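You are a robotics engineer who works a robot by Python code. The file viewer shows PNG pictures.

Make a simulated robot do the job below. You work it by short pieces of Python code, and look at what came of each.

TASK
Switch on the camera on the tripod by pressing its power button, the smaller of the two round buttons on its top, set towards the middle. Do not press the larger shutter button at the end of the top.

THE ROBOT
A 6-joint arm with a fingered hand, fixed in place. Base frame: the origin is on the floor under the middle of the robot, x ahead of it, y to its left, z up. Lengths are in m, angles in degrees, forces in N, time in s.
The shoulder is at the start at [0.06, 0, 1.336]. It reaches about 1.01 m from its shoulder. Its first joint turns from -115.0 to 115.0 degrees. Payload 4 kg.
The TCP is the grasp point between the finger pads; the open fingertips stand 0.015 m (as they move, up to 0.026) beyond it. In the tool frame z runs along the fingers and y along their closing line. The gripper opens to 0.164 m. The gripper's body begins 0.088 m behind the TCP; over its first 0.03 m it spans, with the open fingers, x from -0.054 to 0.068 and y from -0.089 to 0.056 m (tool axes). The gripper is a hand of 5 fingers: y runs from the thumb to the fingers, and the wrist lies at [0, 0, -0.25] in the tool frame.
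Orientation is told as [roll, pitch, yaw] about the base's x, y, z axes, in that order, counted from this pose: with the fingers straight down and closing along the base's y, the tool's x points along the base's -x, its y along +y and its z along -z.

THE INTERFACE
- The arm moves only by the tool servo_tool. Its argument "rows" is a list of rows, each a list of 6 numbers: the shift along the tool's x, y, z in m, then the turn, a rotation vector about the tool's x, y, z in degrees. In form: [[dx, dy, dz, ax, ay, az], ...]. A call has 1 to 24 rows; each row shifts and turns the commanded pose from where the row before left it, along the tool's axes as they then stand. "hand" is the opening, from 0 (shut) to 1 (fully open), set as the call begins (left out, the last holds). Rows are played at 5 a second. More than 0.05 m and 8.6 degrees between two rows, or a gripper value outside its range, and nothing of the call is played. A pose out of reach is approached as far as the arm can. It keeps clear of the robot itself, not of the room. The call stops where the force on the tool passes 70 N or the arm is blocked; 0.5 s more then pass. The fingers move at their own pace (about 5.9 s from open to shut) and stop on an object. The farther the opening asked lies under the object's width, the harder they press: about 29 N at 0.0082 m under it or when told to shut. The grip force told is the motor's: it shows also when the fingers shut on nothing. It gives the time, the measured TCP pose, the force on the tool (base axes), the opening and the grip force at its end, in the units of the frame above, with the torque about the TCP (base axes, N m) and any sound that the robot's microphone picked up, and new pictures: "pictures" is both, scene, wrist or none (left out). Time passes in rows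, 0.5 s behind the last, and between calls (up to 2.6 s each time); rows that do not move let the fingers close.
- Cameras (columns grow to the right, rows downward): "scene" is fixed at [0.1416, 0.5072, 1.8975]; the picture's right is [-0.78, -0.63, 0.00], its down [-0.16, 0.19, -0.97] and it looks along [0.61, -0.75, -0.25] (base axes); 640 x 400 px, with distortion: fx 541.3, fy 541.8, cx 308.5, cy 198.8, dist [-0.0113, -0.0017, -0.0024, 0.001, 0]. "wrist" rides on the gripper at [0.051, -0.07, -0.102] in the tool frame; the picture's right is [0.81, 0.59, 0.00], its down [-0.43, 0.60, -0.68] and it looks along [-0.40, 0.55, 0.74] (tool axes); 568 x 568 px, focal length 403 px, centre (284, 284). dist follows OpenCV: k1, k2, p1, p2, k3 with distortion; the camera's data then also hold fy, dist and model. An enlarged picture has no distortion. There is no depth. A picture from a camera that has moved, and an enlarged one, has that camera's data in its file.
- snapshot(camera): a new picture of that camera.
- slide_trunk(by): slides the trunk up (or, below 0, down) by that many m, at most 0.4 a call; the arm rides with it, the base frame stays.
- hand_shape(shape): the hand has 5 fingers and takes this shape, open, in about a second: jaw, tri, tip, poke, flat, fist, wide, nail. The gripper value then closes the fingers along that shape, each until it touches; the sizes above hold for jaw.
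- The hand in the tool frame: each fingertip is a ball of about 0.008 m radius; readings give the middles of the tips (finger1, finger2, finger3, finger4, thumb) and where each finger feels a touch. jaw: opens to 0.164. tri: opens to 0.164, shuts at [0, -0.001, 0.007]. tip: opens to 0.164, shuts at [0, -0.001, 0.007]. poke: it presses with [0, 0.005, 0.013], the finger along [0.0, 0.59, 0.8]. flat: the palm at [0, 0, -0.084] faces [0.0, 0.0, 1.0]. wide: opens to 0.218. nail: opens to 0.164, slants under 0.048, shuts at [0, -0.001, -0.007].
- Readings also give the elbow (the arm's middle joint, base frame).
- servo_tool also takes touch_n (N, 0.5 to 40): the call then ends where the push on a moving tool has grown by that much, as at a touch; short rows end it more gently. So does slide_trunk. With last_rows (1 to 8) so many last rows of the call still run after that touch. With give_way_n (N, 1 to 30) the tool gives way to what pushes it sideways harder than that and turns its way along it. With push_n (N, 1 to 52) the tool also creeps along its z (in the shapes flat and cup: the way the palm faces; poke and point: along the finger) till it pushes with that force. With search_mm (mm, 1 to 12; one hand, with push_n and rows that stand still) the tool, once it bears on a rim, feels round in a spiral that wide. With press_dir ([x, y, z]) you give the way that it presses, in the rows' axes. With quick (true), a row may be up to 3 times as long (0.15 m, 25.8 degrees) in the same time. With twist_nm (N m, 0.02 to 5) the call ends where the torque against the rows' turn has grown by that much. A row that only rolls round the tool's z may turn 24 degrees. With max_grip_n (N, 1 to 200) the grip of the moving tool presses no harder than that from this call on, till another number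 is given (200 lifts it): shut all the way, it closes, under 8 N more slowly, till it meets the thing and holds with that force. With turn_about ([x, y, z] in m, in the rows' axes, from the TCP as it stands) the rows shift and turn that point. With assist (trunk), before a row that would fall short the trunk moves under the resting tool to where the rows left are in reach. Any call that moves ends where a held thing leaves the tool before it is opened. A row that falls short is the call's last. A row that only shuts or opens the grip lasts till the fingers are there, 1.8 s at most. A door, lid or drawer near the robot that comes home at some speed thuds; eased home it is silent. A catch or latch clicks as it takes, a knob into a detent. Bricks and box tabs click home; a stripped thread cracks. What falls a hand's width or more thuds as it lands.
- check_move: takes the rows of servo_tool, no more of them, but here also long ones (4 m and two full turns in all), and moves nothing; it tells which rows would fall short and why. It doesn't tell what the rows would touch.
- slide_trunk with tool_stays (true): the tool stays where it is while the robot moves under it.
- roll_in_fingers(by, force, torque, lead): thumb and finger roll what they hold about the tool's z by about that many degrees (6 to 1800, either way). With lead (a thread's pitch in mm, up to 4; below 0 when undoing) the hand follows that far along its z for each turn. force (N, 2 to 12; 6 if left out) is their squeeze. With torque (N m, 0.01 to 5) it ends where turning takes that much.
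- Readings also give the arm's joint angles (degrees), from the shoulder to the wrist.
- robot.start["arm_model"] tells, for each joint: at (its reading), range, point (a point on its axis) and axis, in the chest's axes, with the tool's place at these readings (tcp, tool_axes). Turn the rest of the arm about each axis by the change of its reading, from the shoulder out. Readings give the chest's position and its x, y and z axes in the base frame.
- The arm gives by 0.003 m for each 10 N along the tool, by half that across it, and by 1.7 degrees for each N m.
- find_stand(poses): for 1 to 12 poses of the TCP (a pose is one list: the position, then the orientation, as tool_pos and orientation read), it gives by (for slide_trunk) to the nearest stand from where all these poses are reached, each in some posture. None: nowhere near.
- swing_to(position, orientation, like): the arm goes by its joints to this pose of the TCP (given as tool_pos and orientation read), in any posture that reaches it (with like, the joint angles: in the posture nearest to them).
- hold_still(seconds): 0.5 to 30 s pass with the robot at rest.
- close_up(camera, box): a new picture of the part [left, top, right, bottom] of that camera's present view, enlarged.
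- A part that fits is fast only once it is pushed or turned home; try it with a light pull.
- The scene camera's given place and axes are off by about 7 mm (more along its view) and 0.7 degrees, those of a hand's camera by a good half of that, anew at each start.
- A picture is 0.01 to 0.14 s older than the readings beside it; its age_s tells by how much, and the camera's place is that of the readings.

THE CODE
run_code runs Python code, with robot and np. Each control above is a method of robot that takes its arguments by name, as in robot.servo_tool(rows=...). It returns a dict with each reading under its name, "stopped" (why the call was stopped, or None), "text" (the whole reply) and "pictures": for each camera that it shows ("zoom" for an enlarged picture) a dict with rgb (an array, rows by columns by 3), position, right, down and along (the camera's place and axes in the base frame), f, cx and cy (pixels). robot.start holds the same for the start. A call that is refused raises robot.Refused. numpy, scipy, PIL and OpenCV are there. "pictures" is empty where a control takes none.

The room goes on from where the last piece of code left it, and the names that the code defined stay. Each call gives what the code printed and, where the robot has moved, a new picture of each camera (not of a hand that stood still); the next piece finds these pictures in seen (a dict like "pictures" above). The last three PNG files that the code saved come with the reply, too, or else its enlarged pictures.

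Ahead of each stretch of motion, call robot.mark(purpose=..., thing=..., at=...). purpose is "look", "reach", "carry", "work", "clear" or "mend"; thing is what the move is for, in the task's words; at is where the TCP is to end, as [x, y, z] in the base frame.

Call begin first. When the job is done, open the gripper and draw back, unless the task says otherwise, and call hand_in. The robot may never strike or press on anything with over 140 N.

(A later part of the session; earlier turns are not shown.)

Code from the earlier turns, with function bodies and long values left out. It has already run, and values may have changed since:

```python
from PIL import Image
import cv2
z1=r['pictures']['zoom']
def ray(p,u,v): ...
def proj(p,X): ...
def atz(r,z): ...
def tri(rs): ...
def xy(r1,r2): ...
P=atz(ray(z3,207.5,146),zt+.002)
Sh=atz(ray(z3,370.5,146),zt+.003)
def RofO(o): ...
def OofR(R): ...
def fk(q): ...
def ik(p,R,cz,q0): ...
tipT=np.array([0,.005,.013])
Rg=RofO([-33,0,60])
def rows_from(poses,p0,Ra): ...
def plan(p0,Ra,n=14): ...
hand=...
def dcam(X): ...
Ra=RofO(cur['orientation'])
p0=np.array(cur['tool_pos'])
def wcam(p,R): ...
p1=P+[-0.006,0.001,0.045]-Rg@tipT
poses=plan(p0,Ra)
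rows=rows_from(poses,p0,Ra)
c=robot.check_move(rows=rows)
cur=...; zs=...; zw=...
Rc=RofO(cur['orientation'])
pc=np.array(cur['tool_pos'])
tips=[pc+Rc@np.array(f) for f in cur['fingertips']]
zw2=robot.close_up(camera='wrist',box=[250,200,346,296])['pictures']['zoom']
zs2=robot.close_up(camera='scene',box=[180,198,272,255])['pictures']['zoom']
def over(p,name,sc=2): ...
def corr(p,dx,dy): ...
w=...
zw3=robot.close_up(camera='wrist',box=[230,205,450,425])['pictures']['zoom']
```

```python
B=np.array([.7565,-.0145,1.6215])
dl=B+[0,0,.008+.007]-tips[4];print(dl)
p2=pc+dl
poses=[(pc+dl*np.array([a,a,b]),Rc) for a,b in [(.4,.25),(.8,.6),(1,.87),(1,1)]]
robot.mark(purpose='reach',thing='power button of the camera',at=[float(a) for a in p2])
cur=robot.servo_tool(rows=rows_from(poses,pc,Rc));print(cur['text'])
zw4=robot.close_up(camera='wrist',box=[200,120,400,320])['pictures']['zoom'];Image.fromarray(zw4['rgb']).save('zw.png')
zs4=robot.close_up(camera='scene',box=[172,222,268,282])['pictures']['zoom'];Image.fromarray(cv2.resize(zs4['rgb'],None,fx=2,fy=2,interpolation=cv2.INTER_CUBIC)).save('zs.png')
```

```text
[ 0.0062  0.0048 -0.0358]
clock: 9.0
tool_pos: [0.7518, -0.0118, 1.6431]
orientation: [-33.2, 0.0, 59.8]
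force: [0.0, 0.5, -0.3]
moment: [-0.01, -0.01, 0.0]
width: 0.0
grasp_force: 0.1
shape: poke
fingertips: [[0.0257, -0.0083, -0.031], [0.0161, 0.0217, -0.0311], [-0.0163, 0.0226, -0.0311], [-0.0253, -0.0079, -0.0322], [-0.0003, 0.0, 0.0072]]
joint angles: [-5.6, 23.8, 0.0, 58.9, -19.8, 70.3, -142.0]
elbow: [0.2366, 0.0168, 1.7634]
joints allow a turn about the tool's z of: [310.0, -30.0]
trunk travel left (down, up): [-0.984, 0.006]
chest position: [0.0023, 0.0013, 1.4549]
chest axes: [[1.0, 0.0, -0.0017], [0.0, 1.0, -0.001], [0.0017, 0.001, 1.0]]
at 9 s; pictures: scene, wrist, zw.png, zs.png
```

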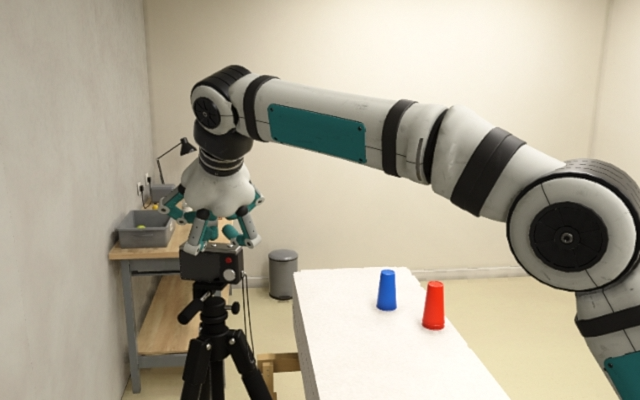

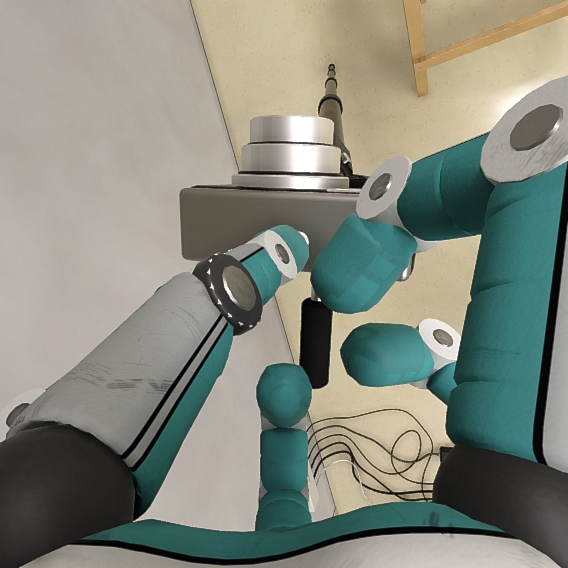

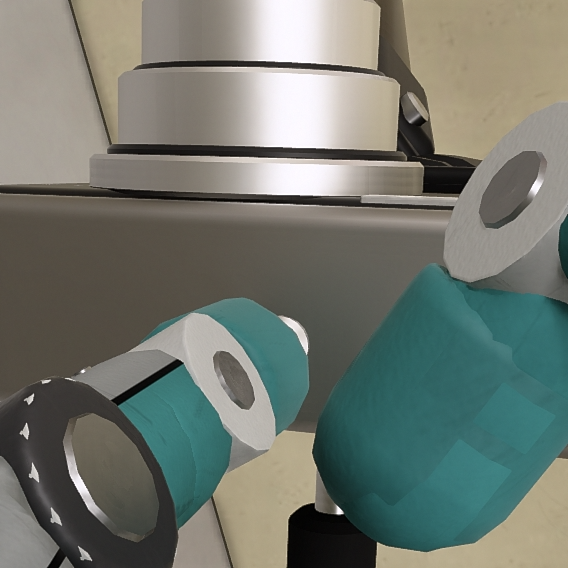

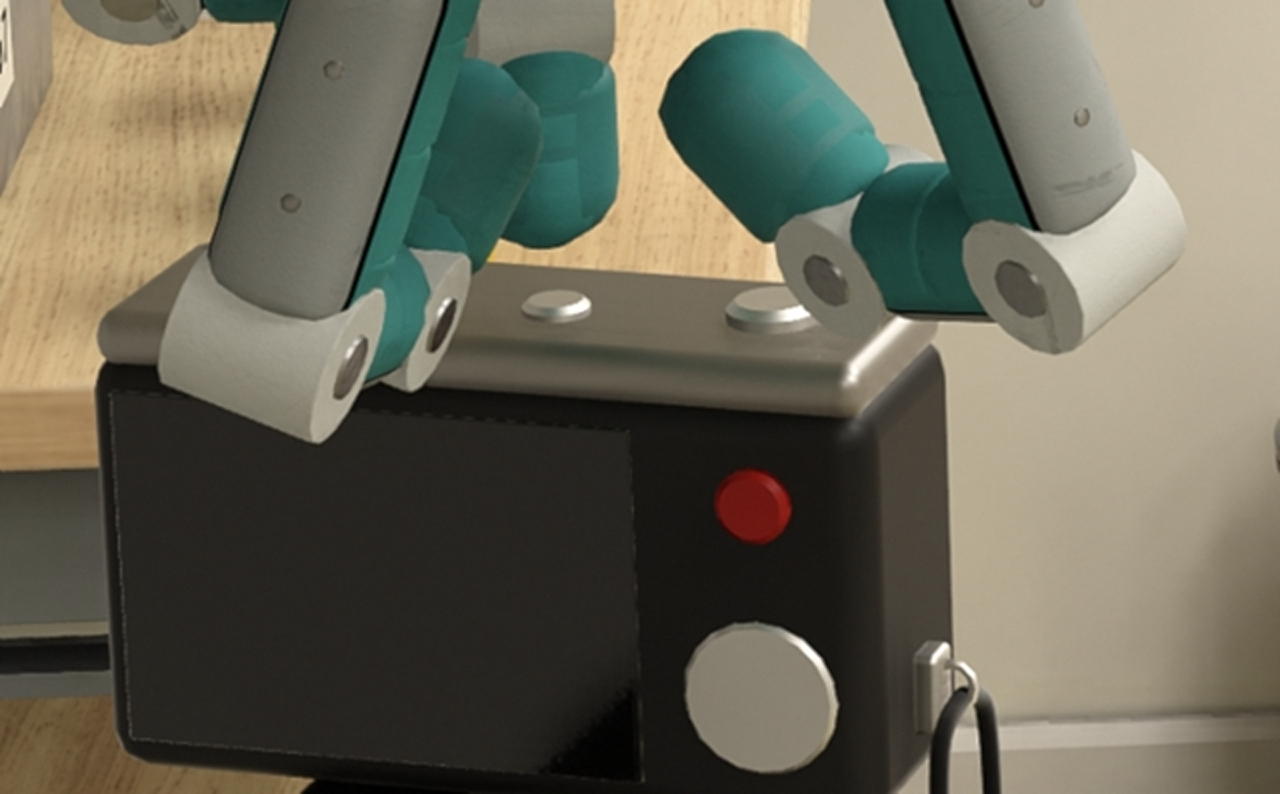

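```python
Rc=RofO(cur['orientation']);pc=np.array(cur['tool_pos'])
th=pc+Rc@np.array(cur['fingertips'][4])
B2,e=tri([ray(corr(zw4,-.0007,-.002),279,345),ray(corr(zs4,.0018,.0023),556/2,300/2)]);print(B2,e,B2-th)
dl=(B+B2)/2-th;print(dl)
assert np.linalg.norm(dl[:2])<.003
pts=[pc+[dl[0],dl[1],-.003],pc+[dl[0],dl[1],-.005]]+[pc+[dl[0],dl[1],-.005-.0008*i] for i in range(1,11)]
robot.mark(purpose='work',thing='power button of the camera',at=[float(a) for a in pc+[dl[0],dl[1],dl[2]+.008-.0015]])
cur=robot.servo_tool(rows=rows_from([(p,Rc) for p in pts],pc,Rc),touch_n=4.0);print(cur['text'])
zs5=robot.close_up(camera='scene',box=[172,222,268,282])['pictures']['zoom'];Image.fromarray(cv2.resize(zs5['rgb'],None,fx=2,fy=2,interpolation=cv2.INTER_CUBIC)).save('zs.png')
```

```text
[ 0.7569 -0.0148  1.6214] [np.float64(0.0002679038077573092), np.float64(0.0002679038077571545)] [ 0.0015 -0.0012 -0.0157]
[ 0.0013 -0.0011 -0.0156]
clock: 12.2
tool_pos: [0.7551, -0.0128, 1.6324]
orientation: [-33.2, 0.0, 59.8]
force: [-0.3, -0.3, 2.7]
moment: [-0.01, 0.01, -0.01]
width: 0.0
grasp_force: 0.0
shape: poke
fingertips: [[0.0257, -0.0083, -0.031], [0.0161, 0.0217, -0.0311], [-0.0163, 0.0226, -0.0311], [-0.0253, -0.0079, -0.0322], [-0.0003, 0.0, 0.0072]]
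touch: [-, -, -, -, [-0.0012, 0.0032, 0.012]]
joint angles: [-5.4, 23.8, 0.0, 60.3, -20.0, 68.9, -141.6]
elbow: [0.2366, 0.0168, 1.7634]
joints allow a turn about the tool's z of: [310.0, -30.0]
trunk travel left (down, up): [-0.984, 0.006]
chest position: [0.0022, 0.0012, 1.4549]
chest axes: [[1.0, 0.0, -0.0016], [0.0, 1.0, -0.0009], [0.0016, 0.0009, 1.0]]
heard: click
stopped in row 12: the force on the tool changed by as much as was asked; the commanded pose now lies on the row's line, as far along as the tool got
at 12 s; pictures: scene, wrist, zs.png
```

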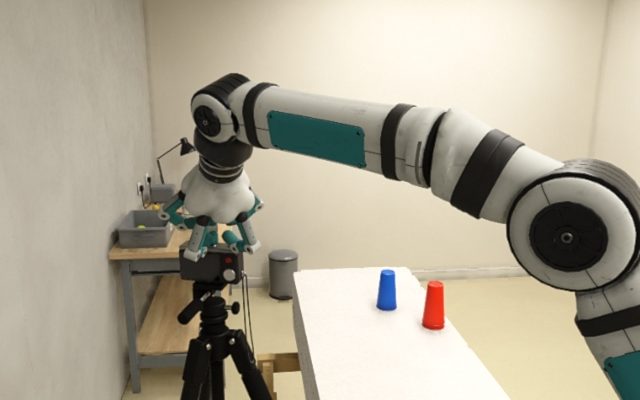

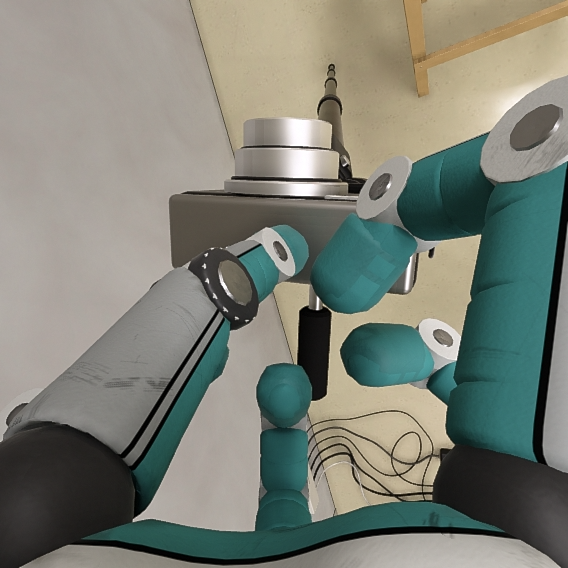

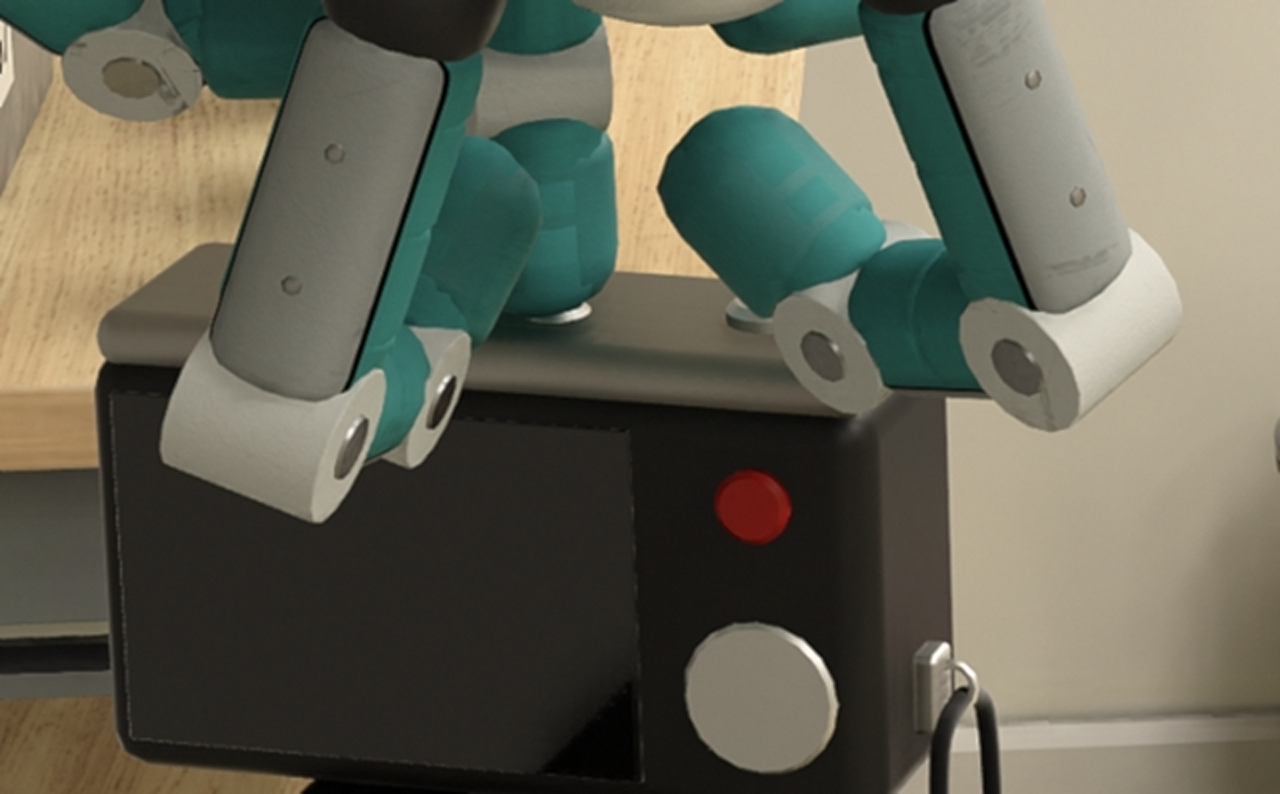

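```python
r=robot.hold_still(seconds=1.0);print(r['text'])
zs6=robot.close_up(camera='scene',box=[172,222,268,282])['pictures']['zoom'];Image.fromarray(cv2.resize(zs6['rgb'],None,fx=2,fy=2,interpolation=cv2.INTER_CUBIC)).save('zs.png')
zw6=robot.close_up(camera='wrist',box=[150,80,450,380])['pictures']['zoom'];Image.fromarray(zw6['rgb']).save('zw.png')
```

```text
clock: 13.2
tool_pos: [0.7551, -0.0128, 1.6325]
orientation: [-33.2, 0.0, 59.8]
force: [1.6, -0.5, 1.0]
mean force: [0.42, -0.2, 1.53]
moment: [-0.02, -0.04, 0.0]
width: 0.0
grasp_force: 0.0
shape: poke
fingertips: [[0.0257, -0.0083, -0.031], [0.0161, 0.0217, -0.0311], [-0.0163, 0.0226, -0.0311], [-0.0253, -0.0079, -0.0322], [-0.0003, 0.0, 0.0072]]
touch: [-, -, -, -, [0.0007, 0.0043, 0.012]]
joint angles: [-5.4, 23.8, 0.0, 60.3, -20.0, 68.9, -141.6]
elbow: [0.2366, 0.0168, 1.7634]
trunk travel left (down, up): [-0.984, 0.006]
chest position: [0.0023, 0.0012, 1.4549]
chest axes: [[1.0, 0.0, -0.0016], [0.0, 1.0, -0.0009], [0.0016, 0.0009, 1.0]]
at 13 s; pictures: scene, wrist, zs.png, zw.png
```

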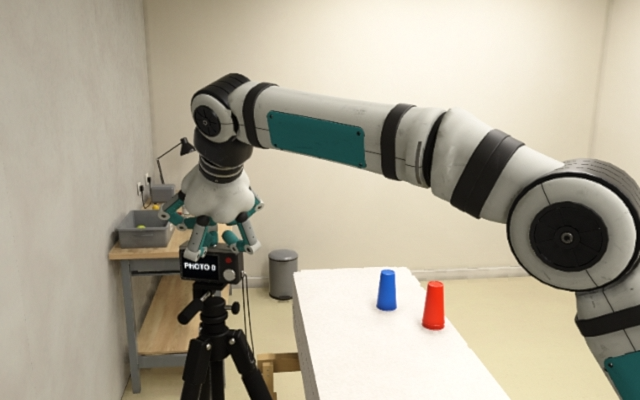

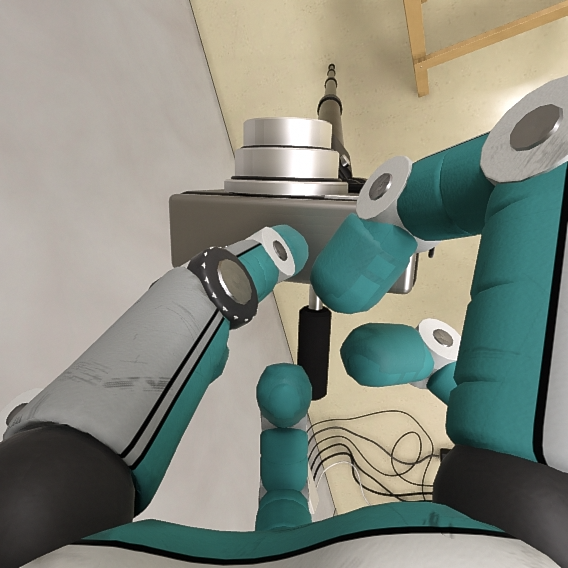

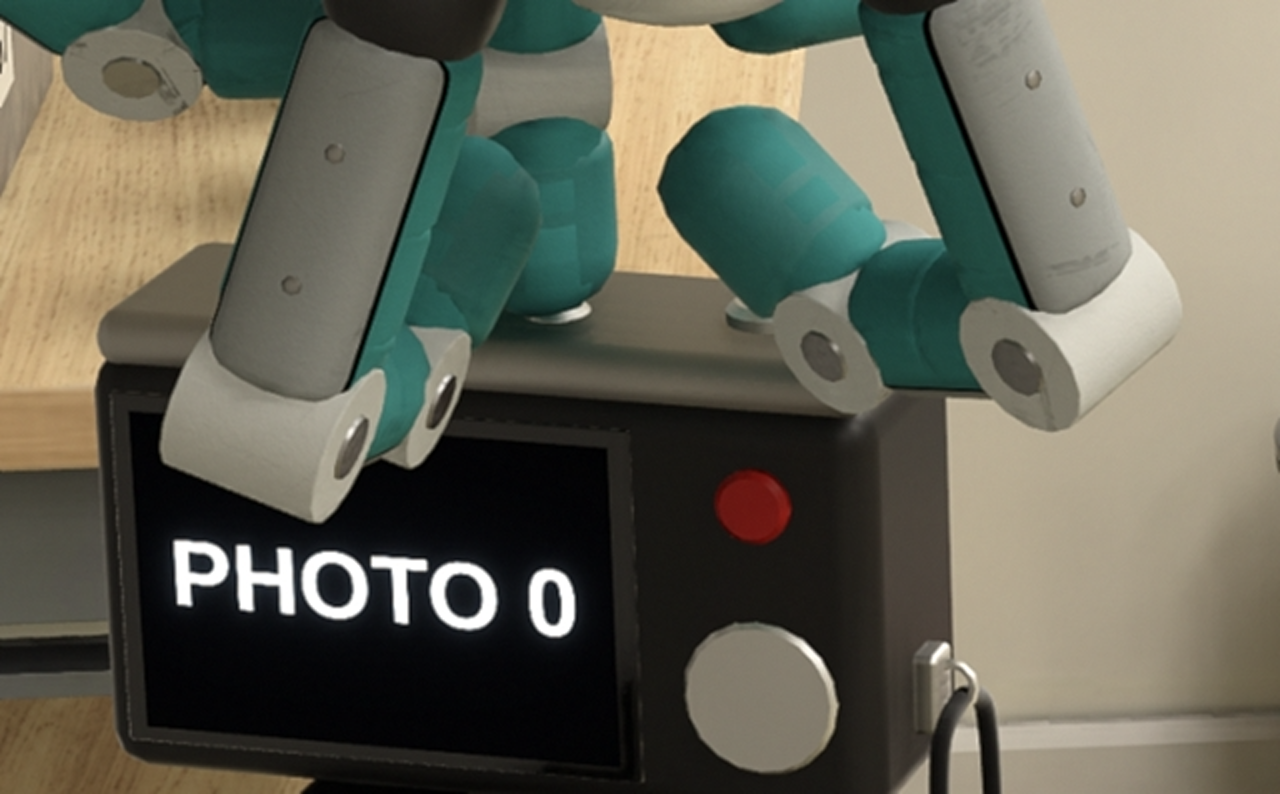

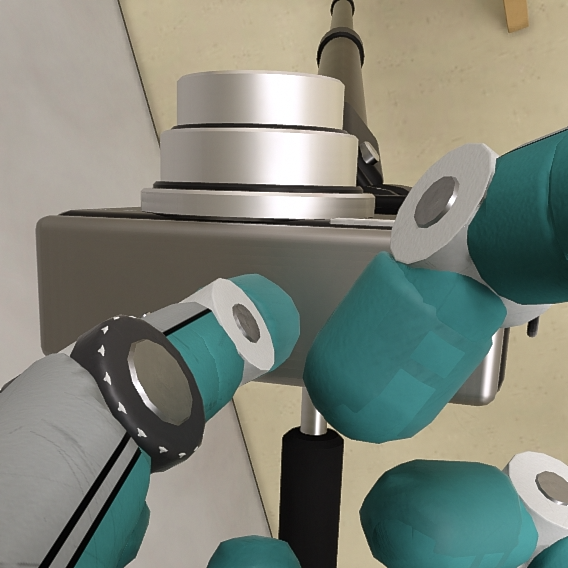

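```python
cur=r
Rc=RofO(cur['orientation']);pc=np.array(cur['tool_pos'])
offs=[(0,0,.008),(-.002,0,.026),(-.014,-.002,.048),(-.04,-.008,.066),(-.075,-.016,.078),(-.11,-.024,.084),(-.14,-.031,.086),(-.155,-.035,.086)]
rows=rows_from([(pc+o,Rc) for o in offs],pc,Rc)
c=robot.check_move(rows=rows);print(c['text'])
if c['text'].startswith('every row'):
    robot.mark(purpose='clear',thing='power button of the camera',at=[float(a) for a in pc+offs[-1]])
    cur=robot.servo_tool(rows=rows);print(cur['text'])
    if cur['stopped'] is None:
        cur=robot.hand_shape(shape='jaw');print(cur['text'])
    zs7=robot.close_up(camera='scene',box=[165,225,265,305])['pictures']['zoom'];Image.fromarray(np.vstack([z1['rgb'],zs7['rgb']])).save('zs.png')
```

```text
every row is in reach
fingertips at the last pose, as now bent (base frame): [[0.578, -0.065, 1.748], [0.561, -0.044, 1.732], [0.577, -0.017, 1.732], [0.603, -0.021, 1.749], [0.603, -0.05, 1.712]]
clock: 15.3
tool_pos: [0.6002, -0.0489, 1.7185]
orientation: [-33.3, -0.1, 59.8]
force: [0.2, -0.3, 0.1]
moment: [0.0, -0.01, -0.04]
width: 0.0
grasp_force: 0.1
shape: poke
fingertips: [[0.0257, -0.0083, -0.031], [0.0161, 0.0217, -0.0311], [-0.0163, 0.0226, -0.0311], [-0.0253, -0.0079, -0.0322], [-0.0003, -0.0003, 0.0056]]
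joint angles: [-2.4, -1.2, 0.0, 79.8, -17.9, 73.2, -146.5]
elbow: [0.0895, 0.001, 1.8071]
joints allow a turn about the tool's z of: [310.0, -20.0]
trunk travel left (down, up): [-0.984, 0.006]
chest position: [0.0014, 0.0016, 1.4552]
chest axes: [[1.0, 0.0, -0.0009], [0.0, 1.0, -0.0009], [0.0009, 0.0009, 1.0]]
clock: 16.2
tool_pos: [0.6003, -0.0489, 1.7184]
orientation: [-33.2, 0.0, 59.8]
force: [-0.1, -0.1, -0.3]
moment: [-0.01, 0.01, 0.03]
width: 0.1586
grasp_force: 0.1
shape: jaw
fingertips: [[0.0827, -0.027, 0.0074], [0.0514, 0.0709, 0.0072], [-0.0524, 0.0716, 0.0069], [-0.0838, -0.0265, 0.007], [-0.0003, -0.0887, 0.0073]]
joint angles: [-2.4, -1.1, 0.0, 79.7, -17.9, 73.3, -146.5]
elbow: [0.0895, 0.001, 1.8071]
trunk travel left (down, up): [-0.984, 0.006]
chest position: [0.0012, 0.0016, 1.4552]
chest axes: [[1.0, 0.0, -0.0009], [0.0, 1.0, -0.0008], [0.0009, 0.0008, 1.0]]
at 16 s; pictures: scene, wrist, zs.png
```

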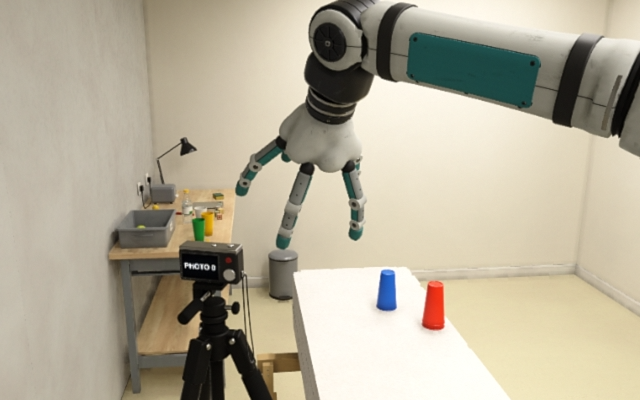

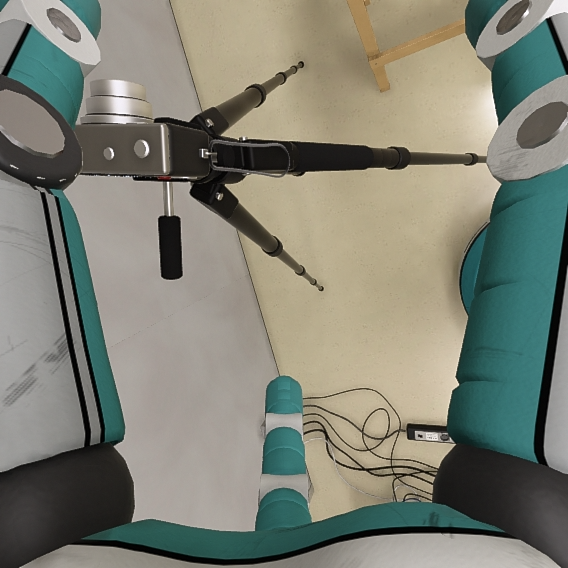

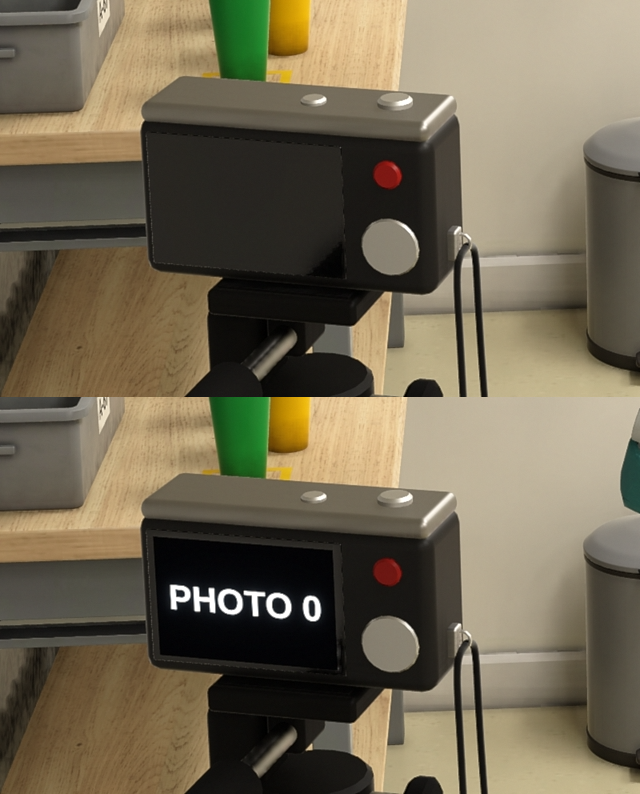

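Request:
hand_in()

```text
Handed in.
```

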